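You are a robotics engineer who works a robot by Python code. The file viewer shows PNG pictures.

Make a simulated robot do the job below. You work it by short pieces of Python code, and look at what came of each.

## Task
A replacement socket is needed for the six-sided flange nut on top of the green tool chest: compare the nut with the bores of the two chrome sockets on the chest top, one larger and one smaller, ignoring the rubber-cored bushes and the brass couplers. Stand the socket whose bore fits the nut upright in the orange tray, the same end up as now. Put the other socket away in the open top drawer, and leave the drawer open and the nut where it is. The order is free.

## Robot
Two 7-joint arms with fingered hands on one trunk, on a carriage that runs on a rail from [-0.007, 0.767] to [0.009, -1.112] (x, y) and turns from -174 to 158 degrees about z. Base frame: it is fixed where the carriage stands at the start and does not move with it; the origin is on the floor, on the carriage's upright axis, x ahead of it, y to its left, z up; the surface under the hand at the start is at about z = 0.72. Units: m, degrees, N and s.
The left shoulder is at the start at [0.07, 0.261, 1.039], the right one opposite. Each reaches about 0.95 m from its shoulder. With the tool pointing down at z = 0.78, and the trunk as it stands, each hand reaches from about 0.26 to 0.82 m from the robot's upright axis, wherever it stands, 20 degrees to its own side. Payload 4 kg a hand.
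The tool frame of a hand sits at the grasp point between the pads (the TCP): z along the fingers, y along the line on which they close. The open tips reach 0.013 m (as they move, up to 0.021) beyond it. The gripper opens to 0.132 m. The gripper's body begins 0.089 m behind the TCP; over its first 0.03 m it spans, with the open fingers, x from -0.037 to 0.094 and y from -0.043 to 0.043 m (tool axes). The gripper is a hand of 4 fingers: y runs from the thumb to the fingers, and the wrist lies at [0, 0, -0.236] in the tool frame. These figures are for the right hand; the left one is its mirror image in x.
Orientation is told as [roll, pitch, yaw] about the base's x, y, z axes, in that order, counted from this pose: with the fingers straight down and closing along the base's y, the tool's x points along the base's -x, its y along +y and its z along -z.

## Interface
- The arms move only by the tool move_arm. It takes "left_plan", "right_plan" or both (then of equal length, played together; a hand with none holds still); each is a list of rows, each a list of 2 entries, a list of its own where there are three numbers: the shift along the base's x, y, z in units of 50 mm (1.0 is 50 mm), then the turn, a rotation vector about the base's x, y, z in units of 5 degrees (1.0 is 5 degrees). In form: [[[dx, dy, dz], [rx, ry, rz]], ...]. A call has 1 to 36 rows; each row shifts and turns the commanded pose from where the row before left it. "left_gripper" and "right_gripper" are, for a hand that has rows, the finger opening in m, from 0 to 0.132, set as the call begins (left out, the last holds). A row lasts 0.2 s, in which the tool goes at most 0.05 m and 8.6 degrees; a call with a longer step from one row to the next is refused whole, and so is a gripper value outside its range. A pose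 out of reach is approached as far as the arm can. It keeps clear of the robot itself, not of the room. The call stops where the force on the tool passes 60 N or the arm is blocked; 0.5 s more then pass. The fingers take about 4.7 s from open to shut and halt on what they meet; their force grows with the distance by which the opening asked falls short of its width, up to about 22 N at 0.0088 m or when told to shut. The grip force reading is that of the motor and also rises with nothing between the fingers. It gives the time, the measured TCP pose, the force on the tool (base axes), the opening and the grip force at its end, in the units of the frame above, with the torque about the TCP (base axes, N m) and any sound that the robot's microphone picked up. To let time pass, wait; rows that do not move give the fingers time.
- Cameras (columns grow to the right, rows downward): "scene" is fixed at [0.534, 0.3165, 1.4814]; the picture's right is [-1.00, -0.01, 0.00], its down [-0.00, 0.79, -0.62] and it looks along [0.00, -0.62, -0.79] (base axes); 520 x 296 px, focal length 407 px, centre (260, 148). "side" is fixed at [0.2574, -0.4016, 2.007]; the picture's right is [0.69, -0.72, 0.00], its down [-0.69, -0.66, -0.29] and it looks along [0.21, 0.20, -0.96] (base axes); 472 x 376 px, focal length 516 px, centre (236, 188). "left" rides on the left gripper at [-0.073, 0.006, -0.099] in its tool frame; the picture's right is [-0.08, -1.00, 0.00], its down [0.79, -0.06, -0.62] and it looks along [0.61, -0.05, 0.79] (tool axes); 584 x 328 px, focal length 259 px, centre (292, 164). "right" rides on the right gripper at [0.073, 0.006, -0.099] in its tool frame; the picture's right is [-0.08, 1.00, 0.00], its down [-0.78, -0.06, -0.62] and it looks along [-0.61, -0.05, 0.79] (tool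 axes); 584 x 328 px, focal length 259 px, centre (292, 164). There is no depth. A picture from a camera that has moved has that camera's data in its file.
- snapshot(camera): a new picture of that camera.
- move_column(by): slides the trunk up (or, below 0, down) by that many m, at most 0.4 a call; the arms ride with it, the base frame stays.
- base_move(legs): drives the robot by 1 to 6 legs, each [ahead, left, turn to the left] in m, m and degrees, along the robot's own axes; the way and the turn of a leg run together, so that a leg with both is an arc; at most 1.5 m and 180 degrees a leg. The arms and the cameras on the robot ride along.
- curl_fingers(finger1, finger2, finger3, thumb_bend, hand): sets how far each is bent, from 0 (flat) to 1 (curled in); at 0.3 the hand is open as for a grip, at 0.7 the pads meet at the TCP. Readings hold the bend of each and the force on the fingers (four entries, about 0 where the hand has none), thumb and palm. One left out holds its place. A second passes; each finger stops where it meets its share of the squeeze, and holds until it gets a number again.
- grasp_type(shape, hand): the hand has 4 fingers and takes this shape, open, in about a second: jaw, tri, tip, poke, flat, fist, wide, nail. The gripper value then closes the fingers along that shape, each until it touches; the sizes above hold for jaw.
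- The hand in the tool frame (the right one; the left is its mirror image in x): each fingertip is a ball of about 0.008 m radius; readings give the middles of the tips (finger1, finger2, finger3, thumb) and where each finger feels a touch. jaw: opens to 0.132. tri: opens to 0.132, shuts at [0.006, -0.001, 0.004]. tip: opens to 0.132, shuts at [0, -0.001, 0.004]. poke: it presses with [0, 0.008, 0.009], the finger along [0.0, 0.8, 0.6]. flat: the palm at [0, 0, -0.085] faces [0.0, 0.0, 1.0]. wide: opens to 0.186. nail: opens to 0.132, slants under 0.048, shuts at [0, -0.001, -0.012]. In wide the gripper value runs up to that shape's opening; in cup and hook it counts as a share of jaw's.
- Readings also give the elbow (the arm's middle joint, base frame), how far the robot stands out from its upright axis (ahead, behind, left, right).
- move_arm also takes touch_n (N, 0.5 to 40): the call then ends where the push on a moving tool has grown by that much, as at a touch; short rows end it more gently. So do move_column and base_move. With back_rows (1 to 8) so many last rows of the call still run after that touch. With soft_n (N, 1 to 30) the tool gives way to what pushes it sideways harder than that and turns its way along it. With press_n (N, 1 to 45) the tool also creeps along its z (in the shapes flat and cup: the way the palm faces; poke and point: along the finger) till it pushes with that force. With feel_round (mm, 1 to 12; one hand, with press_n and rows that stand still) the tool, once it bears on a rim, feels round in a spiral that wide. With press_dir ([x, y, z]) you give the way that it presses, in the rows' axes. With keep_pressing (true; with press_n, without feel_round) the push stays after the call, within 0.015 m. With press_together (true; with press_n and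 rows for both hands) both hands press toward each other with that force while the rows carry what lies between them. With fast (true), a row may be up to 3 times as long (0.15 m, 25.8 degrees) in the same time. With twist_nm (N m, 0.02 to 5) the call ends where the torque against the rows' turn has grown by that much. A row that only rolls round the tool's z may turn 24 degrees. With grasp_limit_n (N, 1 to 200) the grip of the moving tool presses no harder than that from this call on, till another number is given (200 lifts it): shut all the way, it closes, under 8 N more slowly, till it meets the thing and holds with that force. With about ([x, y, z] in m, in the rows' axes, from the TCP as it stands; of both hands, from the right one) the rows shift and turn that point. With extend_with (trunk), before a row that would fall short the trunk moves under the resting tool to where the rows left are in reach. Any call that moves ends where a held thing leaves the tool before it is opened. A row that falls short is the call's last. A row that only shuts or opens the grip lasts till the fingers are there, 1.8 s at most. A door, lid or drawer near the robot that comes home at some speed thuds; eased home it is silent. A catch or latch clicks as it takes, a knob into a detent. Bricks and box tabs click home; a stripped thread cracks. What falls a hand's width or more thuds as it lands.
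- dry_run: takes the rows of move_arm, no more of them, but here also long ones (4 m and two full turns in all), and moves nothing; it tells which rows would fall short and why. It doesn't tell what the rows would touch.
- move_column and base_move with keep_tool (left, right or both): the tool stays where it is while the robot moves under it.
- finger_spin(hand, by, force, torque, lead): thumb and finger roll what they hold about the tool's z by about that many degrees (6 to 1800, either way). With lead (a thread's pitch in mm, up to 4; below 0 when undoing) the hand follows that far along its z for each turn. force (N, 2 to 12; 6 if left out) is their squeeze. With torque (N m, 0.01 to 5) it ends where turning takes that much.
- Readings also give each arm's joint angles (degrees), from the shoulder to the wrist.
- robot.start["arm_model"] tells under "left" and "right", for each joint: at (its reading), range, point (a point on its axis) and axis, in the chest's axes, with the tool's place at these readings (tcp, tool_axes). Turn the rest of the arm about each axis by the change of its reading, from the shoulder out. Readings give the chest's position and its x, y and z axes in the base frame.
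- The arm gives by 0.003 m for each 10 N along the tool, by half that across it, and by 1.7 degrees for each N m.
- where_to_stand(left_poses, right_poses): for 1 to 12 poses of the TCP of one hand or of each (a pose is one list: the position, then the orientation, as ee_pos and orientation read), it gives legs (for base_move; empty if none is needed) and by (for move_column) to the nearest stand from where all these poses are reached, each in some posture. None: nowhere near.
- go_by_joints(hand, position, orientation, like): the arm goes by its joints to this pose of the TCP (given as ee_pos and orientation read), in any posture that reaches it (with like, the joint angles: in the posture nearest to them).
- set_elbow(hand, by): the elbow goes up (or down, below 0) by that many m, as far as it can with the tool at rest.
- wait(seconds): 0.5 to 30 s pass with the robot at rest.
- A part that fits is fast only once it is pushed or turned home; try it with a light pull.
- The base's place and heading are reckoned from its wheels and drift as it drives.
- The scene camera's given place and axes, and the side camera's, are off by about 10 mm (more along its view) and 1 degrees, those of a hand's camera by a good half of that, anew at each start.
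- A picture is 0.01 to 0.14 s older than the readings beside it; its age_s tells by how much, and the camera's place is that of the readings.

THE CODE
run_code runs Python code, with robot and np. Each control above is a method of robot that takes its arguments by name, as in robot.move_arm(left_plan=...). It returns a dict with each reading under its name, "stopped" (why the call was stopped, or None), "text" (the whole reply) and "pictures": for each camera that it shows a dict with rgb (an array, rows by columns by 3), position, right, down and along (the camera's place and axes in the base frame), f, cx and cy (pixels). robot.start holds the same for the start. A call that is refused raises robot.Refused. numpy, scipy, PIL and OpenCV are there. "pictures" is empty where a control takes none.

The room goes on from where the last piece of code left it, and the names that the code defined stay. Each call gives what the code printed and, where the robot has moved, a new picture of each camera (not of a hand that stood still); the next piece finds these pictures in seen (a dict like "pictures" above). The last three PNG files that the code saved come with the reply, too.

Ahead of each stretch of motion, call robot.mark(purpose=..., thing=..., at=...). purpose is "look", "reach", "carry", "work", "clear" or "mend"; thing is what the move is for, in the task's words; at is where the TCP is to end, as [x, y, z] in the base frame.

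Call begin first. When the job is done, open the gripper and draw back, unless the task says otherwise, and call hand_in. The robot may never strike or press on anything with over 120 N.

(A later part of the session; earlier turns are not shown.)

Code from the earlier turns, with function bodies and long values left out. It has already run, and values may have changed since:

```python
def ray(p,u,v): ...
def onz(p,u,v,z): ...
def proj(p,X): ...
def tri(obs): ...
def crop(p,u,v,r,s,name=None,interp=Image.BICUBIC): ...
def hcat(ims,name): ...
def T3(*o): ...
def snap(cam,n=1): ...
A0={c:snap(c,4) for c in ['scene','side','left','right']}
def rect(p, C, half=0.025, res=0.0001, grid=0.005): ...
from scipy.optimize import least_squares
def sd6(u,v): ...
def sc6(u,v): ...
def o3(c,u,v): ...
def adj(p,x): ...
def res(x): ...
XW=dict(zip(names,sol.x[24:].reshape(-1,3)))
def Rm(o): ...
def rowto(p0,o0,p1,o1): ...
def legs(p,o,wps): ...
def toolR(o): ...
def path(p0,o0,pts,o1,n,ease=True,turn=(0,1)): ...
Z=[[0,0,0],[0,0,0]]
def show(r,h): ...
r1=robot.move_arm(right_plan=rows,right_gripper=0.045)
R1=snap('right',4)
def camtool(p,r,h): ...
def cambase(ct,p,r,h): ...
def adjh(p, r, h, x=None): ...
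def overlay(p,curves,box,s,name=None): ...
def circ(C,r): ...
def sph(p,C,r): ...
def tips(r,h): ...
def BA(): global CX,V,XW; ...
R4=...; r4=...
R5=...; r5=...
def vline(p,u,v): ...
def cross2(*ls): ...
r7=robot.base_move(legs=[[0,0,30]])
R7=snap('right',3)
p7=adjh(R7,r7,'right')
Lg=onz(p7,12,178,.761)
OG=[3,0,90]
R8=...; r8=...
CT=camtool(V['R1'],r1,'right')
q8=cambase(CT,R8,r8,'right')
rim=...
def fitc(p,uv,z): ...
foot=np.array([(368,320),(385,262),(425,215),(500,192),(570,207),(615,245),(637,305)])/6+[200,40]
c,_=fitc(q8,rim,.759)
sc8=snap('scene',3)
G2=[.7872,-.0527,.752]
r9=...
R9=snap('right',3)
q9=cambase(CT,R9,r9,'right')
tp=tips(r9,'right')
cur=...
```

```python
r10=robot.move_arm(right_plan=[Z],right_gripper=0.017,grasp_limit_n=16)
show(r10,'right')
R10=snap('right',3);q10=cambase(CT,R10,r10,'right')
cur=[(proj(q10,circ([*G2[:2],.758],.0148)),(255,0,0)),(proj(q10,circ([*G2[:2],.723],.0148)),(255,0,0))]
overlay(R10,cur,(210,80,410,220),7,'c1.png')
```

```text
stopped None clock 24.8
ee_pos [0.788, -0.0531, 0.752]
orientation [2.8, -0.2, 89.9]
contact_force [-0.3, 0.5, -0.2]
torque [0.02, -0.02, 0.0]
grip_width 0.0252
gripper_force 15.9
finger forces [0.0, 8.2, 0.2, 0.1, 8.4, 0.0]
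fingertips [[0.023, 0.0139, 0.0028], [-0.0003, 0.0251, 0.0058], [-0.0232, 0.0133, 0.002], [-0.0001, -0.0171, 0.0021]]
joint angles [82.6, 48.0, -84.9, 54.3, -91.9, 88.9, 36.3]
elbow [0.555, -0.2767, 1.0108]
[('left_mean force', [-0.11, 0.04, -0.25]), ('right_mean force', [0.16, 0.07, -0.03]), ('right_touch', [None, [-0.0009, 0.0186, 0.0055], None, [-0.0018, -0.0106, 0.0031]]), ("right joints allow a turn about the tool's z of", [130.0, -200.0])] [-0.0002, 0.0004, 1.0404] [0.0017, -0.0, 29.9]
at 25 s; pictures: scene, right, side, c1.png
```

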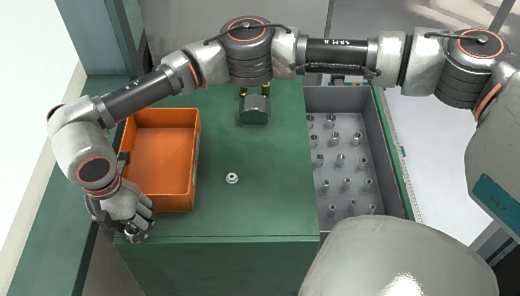

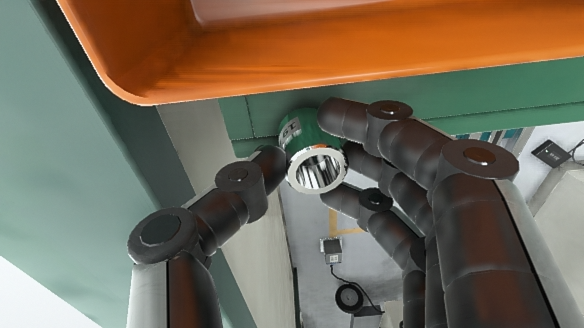

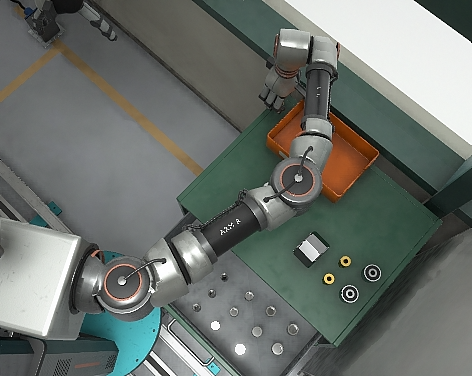

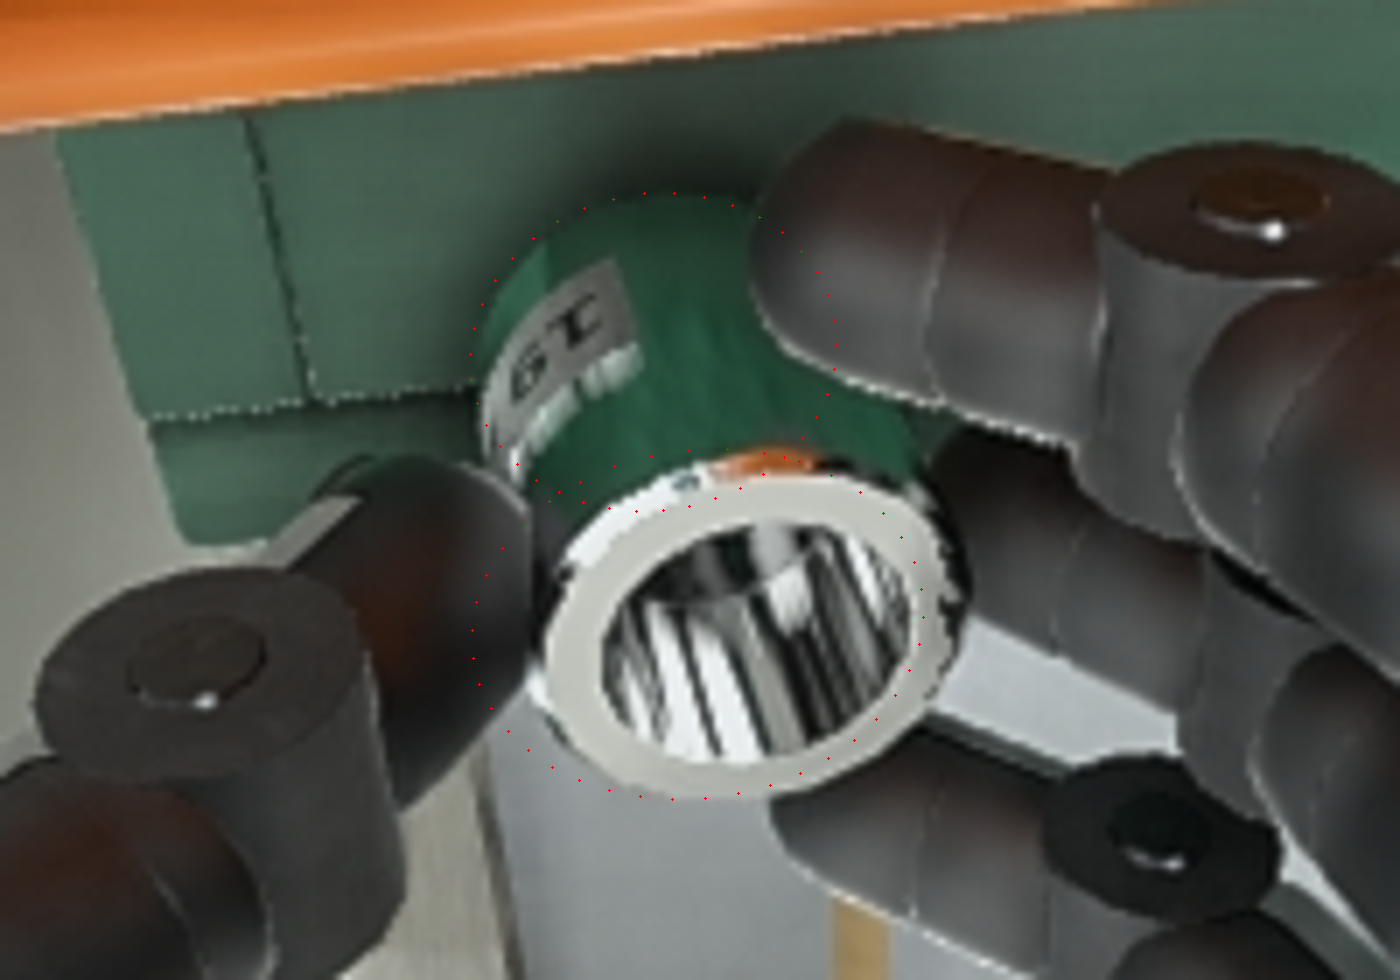

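```python
OT=[8,0,0]
rows=path(r10['right_ee_pos'],OG,[[.787,-.053,.815],[.776,-.10,.85],[.758,-.19,.846],[.755,-.222,.812],[.755,-.225,.772]],OT,21,turn=(.17,.86))
d=robot.dry_run(right_plan=rows+legs([.755,-.225,.772],OT,[([.755,-.225,.748],OT),([.755,-.225,.84],OT),([.6,-.24,.93],[0,0,0])]));print(d['text'])
if 'short' not in d['text']:
    robot.mark(purpose='carry',thing='larger chrome socket that fits the nut, to the orange tray',at=[.755,-.225,.755])
    r11=robot.move_arm(right_plan=rows);show(r11,'right')
    R11=snap('right',3);q11=cambase(CT,R11,r11,'right')
    top=onz(q11,210+752/7,80+628/7,r11['right_ee_pos'][2]+.007);print(top)
    cur=[(proj(q11,circ(top,.0148)),(0,0,255)),(proj(q11,circ(top-[0,0,.035],.0148)),(0,0,255))]
    overlay(R11,cur,(210,80,410,220),7,'c1.png')
```

```text
every row is in reach
right fingertips at the last pose, as now bent (base frame): [[0.577, -0.225, 0.928], [0.6, -0.214, 0.925], [0.623, -0.225, 0.928], [0.6, -0.256, 0.929]]
stopped None clock 29.3
ee_pos [0.756, -0.2251, 0.774]
orientation [7.8, -0.4, 0.4]
contact_force [-0.9, 0.4, -0.5]
torque [0.01, -0.01, 0.02]
grip_width 0.0208
gripper_force 8.8
finger forces [0.1, 7.1, 0.1, 0.1, 6.9, 0.0]
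fingertips [[0.023, 0.0142, 0.0044], [0.0007, 0.0225, 0.0062], [-0.0232, 0.0129, 0.0029], [0.0004, -0.0186, 0.0031]]
joint angles [78.0, 75.5, -80.6, 72.2, -85.3, 83.2, 115.7]
elbow [0.4751, -0.4361, 1.0209]
[('right_touch', [None, [-0.001, 0.018, 0.0054], None, [-0.0024, -0.0115, 0.004]]), ("right joints allow a turn about the tool's z of", [50.0, -280.0])] [-0.0, 0.0004, 1.0404] [0.0017, -0.0, 29.9]
[ 0.7554 -0.2214  0.781 ]
at 29 s; pictures: scene, right, side, c1.png
```

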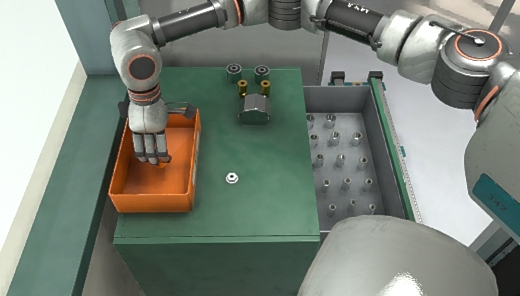

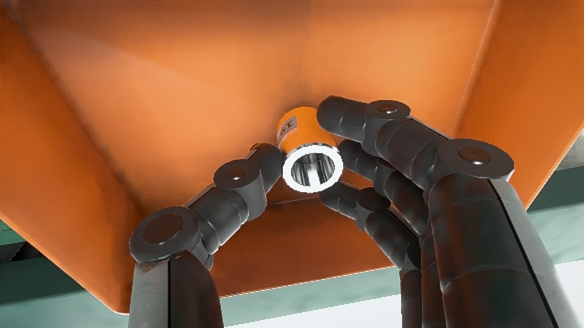

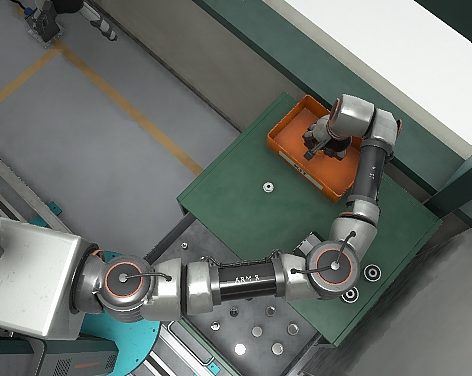

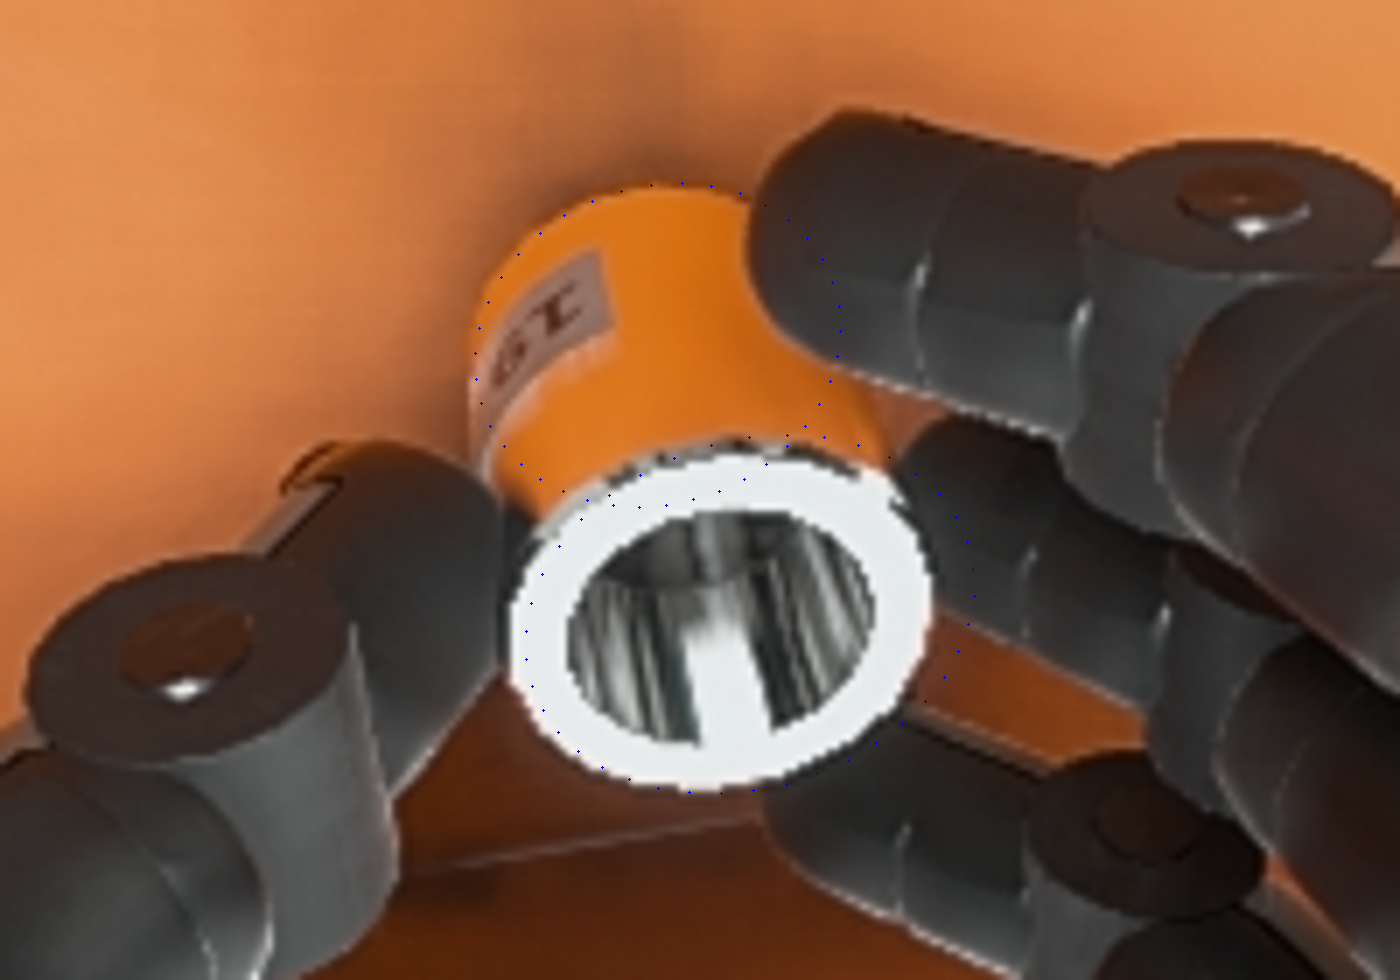

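```python
rows=path(r11['right_ee_pos'],OT,[[.756,-.225,.761]],[5.5,0,0],3,ease=False)+[[[0,0,-.0014/.05],[0,0,0]]]*10
r12=robot.move_arm(right_plan=rows,touch_n=2.5);show(r12,'right')
R12=snap('right',2);overlay(R12,[],(210,80,410,220),6,'c1.png')
```

```text
stopped stopped in row 8 (right hand): the force on the tool changed by as much as was asked; the commanded pose now lies on the row's line, as far along as the tool got clock 31.5
ee_pos [0.7562, -0.2242, 0.7573]
orientation [5.3, -0.3, 0.3]
contact_force [-0.7, 0.1, 0.1]
torque [-0.01, 0.01, -0.01]
grip_width 0.0208
gripper_force 9.5
finger forces [0.0, 7.3, 0.1, 0.0, 7.0, 0.0]
fingertips [[0.023, 0.0142, 0.0044], [0.0007, 0.0225, 0.0062], [-0.0232, 0.0129, 0.0029], [0.0004, -0.0186, 0.0031]]
joint angles [80.9, 74.5, -86.3, 72.4, -86.3, 81.7, 117.1]
elbow [0.4771, -0.4289, 1.0208]
[('right_touch', [None, [-0.0016, 0.018, 0.0055], None, [-0.0021, -0.0123, 0.0039]]), ("right joints allow a turn about the tool's z of", [50.0, -290.0]), ('stopped in row 8 (right hand)', "the force on the tool changed by as much as was asked; the commanded pose now lies on the row's line, as far along as the tool got")] [-0.0002, 0.0001, 1.0376] [0.0017, -0.0, 29.9]
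at 32 s; pictures: scene, right, side, c1.png
```

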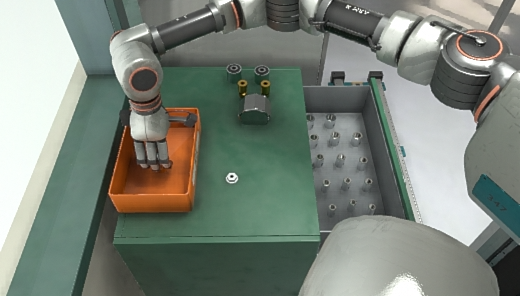

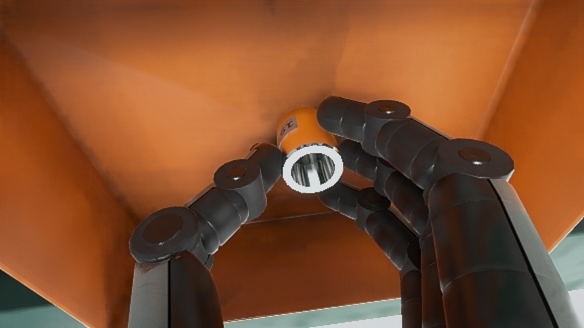

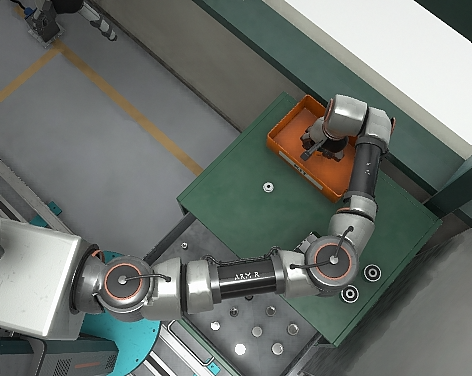

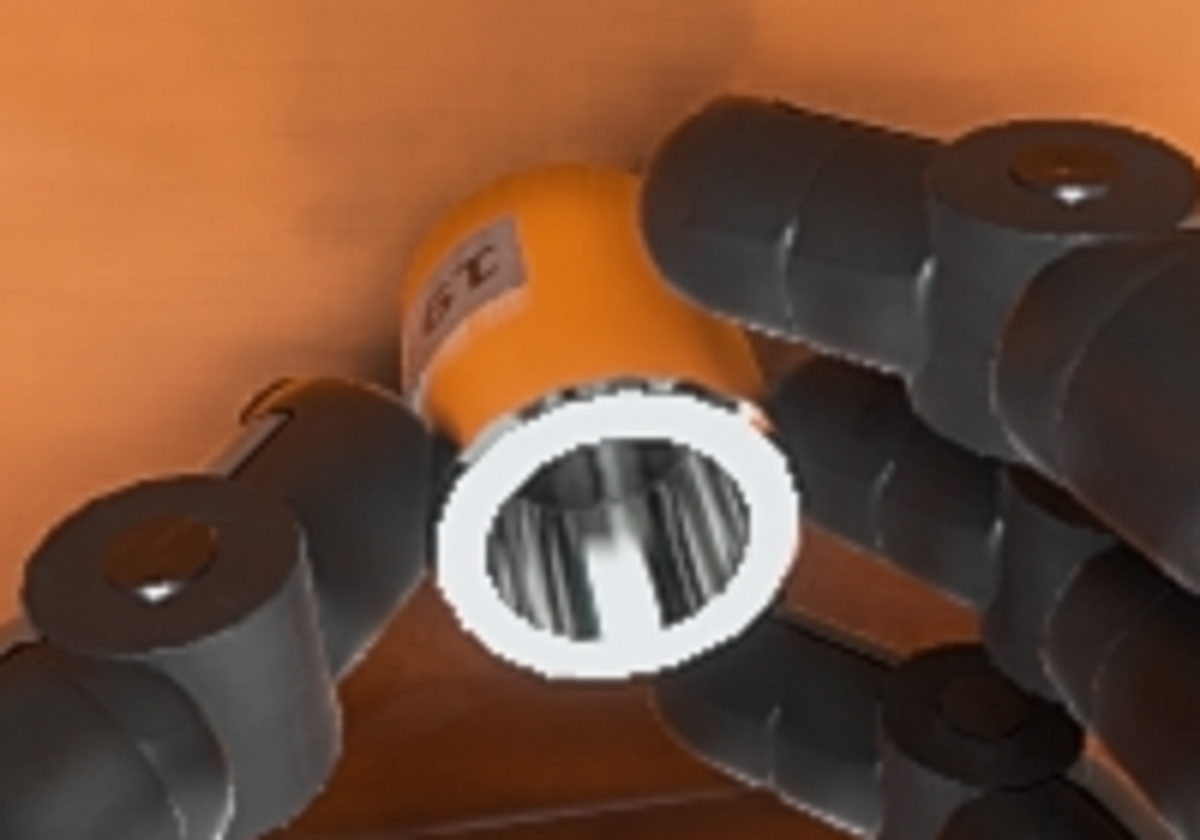

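```python
p0=np.array(r12['right_ee_pos'])
rows=[Z]*6+path(p0,r12['right_orientation'],[p0+[0,0,.06],[.73,-.22,.875],[.65,-.21,.92]],[0,0,0],8,turn=(.4,1))
d=robot.dry_run(right_plan=rows);print(d['text'])
if 'short' not in d['text']:
    robot.mark(purpose='clear',thing='larger chrome socket, in the orange tray',at=[.65,-.21,.92])
    r13=robot.move_arm(right_plan=rows,right_gripper=0.065);show(r13,'right')
    sdE=snap('side',3);scE=snap('scene',3);RE=snap('right',3)
    overlay(scE,[],(90,50,440,260),4,'c1.png')
    hcat([overlay(A0['side'],[],(110,70,450,376),2),overlay(sdE,[],(110,70,450,376),2)],'c2.png')
    qE=cambase(CT,RE,r13,'right')
    hcat([rect(qE,[.595,-.192,.733]),rect(qE,[.756,-.222,.762])],'c3.png')
```

```text
every row is in reach
right fingertips at the last pose, as now bent (base frame): [[0.626, -0.196, 0.915], [0.649, -0.187, 0.913], [0.672, -0.197, 0.916], [0.649, -0.229, 0.916]]
stopped None clock 35.9
ee_pos [0.6493, -0.2102, 0.9159]
orientation [-0.3, -0.5, -0.2]
contact_force [-0.3, -0.7, 0.5]
torque [-0.01, -0.02, -0.01]
grip_width 0.0644
gripper_force 0.1
finger forces [0.1, 0.0, 0.0, 0.1, 0.1, 0.1]
fingertips [[0.023, 0.0389, 0.0053], [0.0, 0.0391, 0.0065], [-0.0228, 0.0399, 0.004], [-0.0002, -0.0415, 0.0043]]
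joint angles [94.8, 80.4, -76.9, 95.7, -87.9, 107.5, 135.9]
elbow [0.4519, -0.4584, 1.0526]
[("right joints allow a turn about the tool's z of", [30.0, -300.0])] [-0.0004, 0.0001, 1.0377] [0.0017, -0.0, 29.9]
at 36 s; pictures: scene, right, side, c1.png, c2.png, c3.png
```

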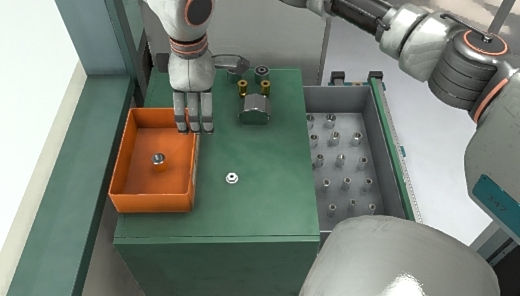

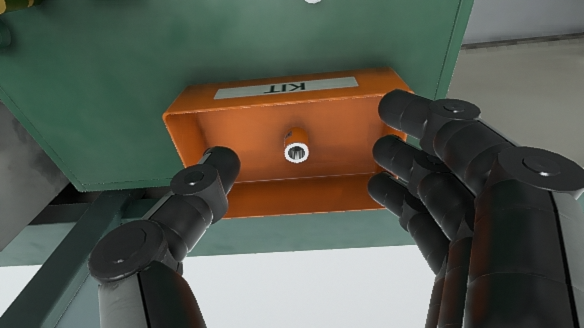

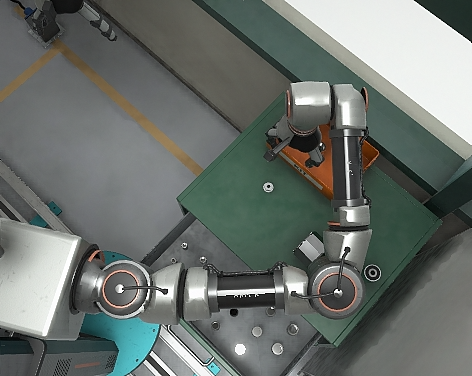

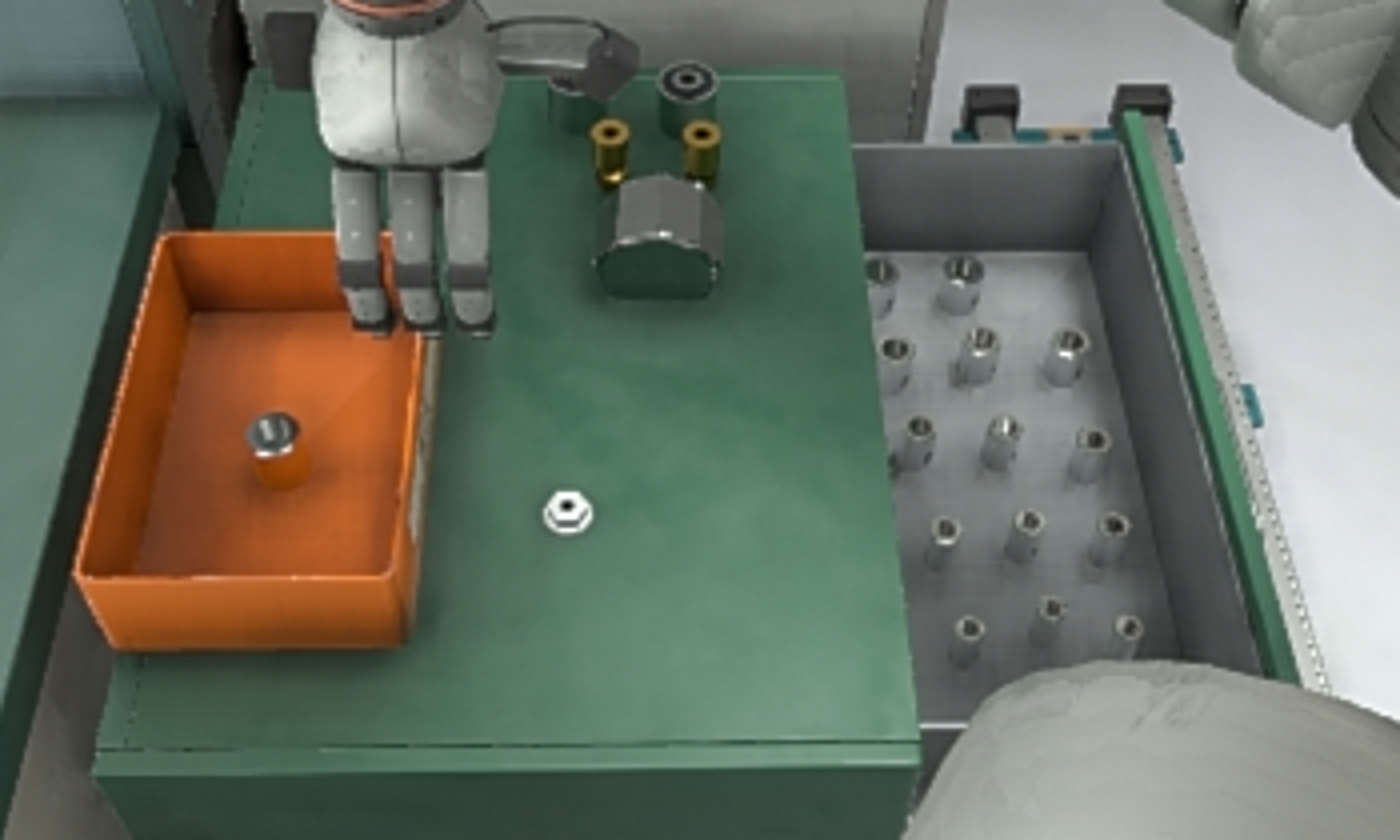

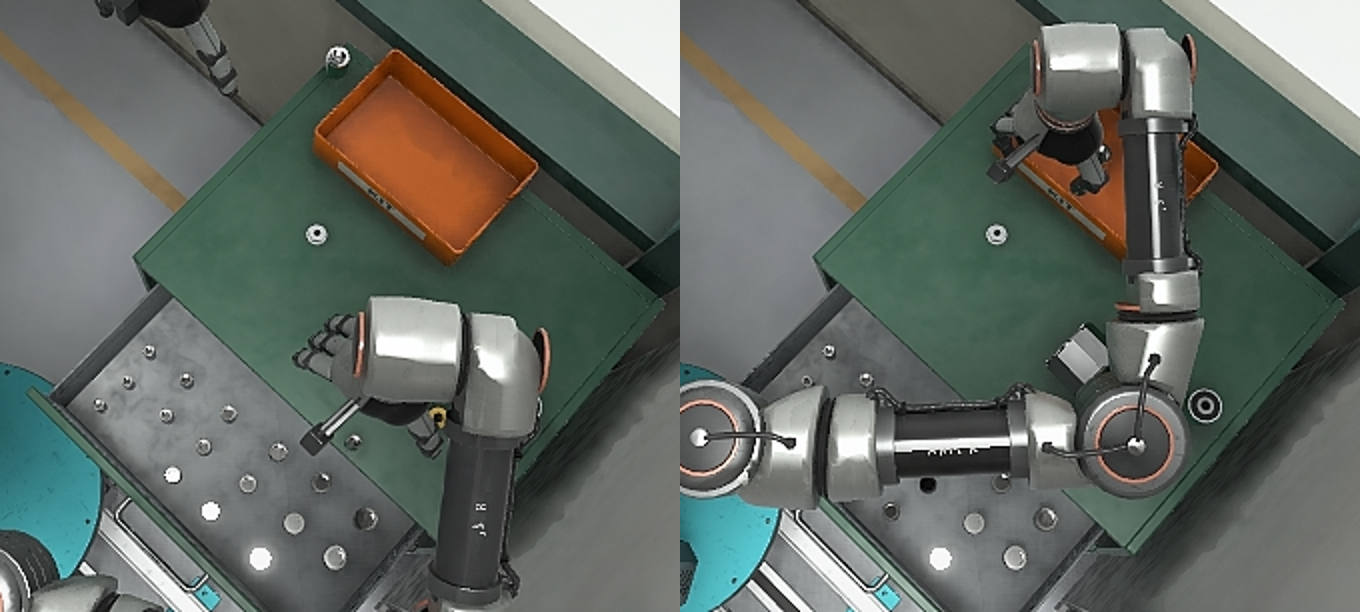

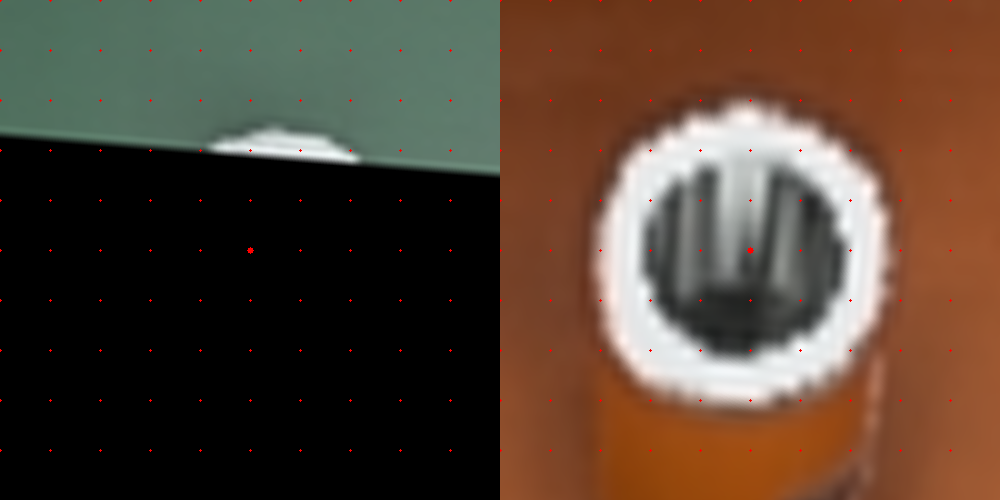

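Request:
hand_in()

```text
Handed in.
```

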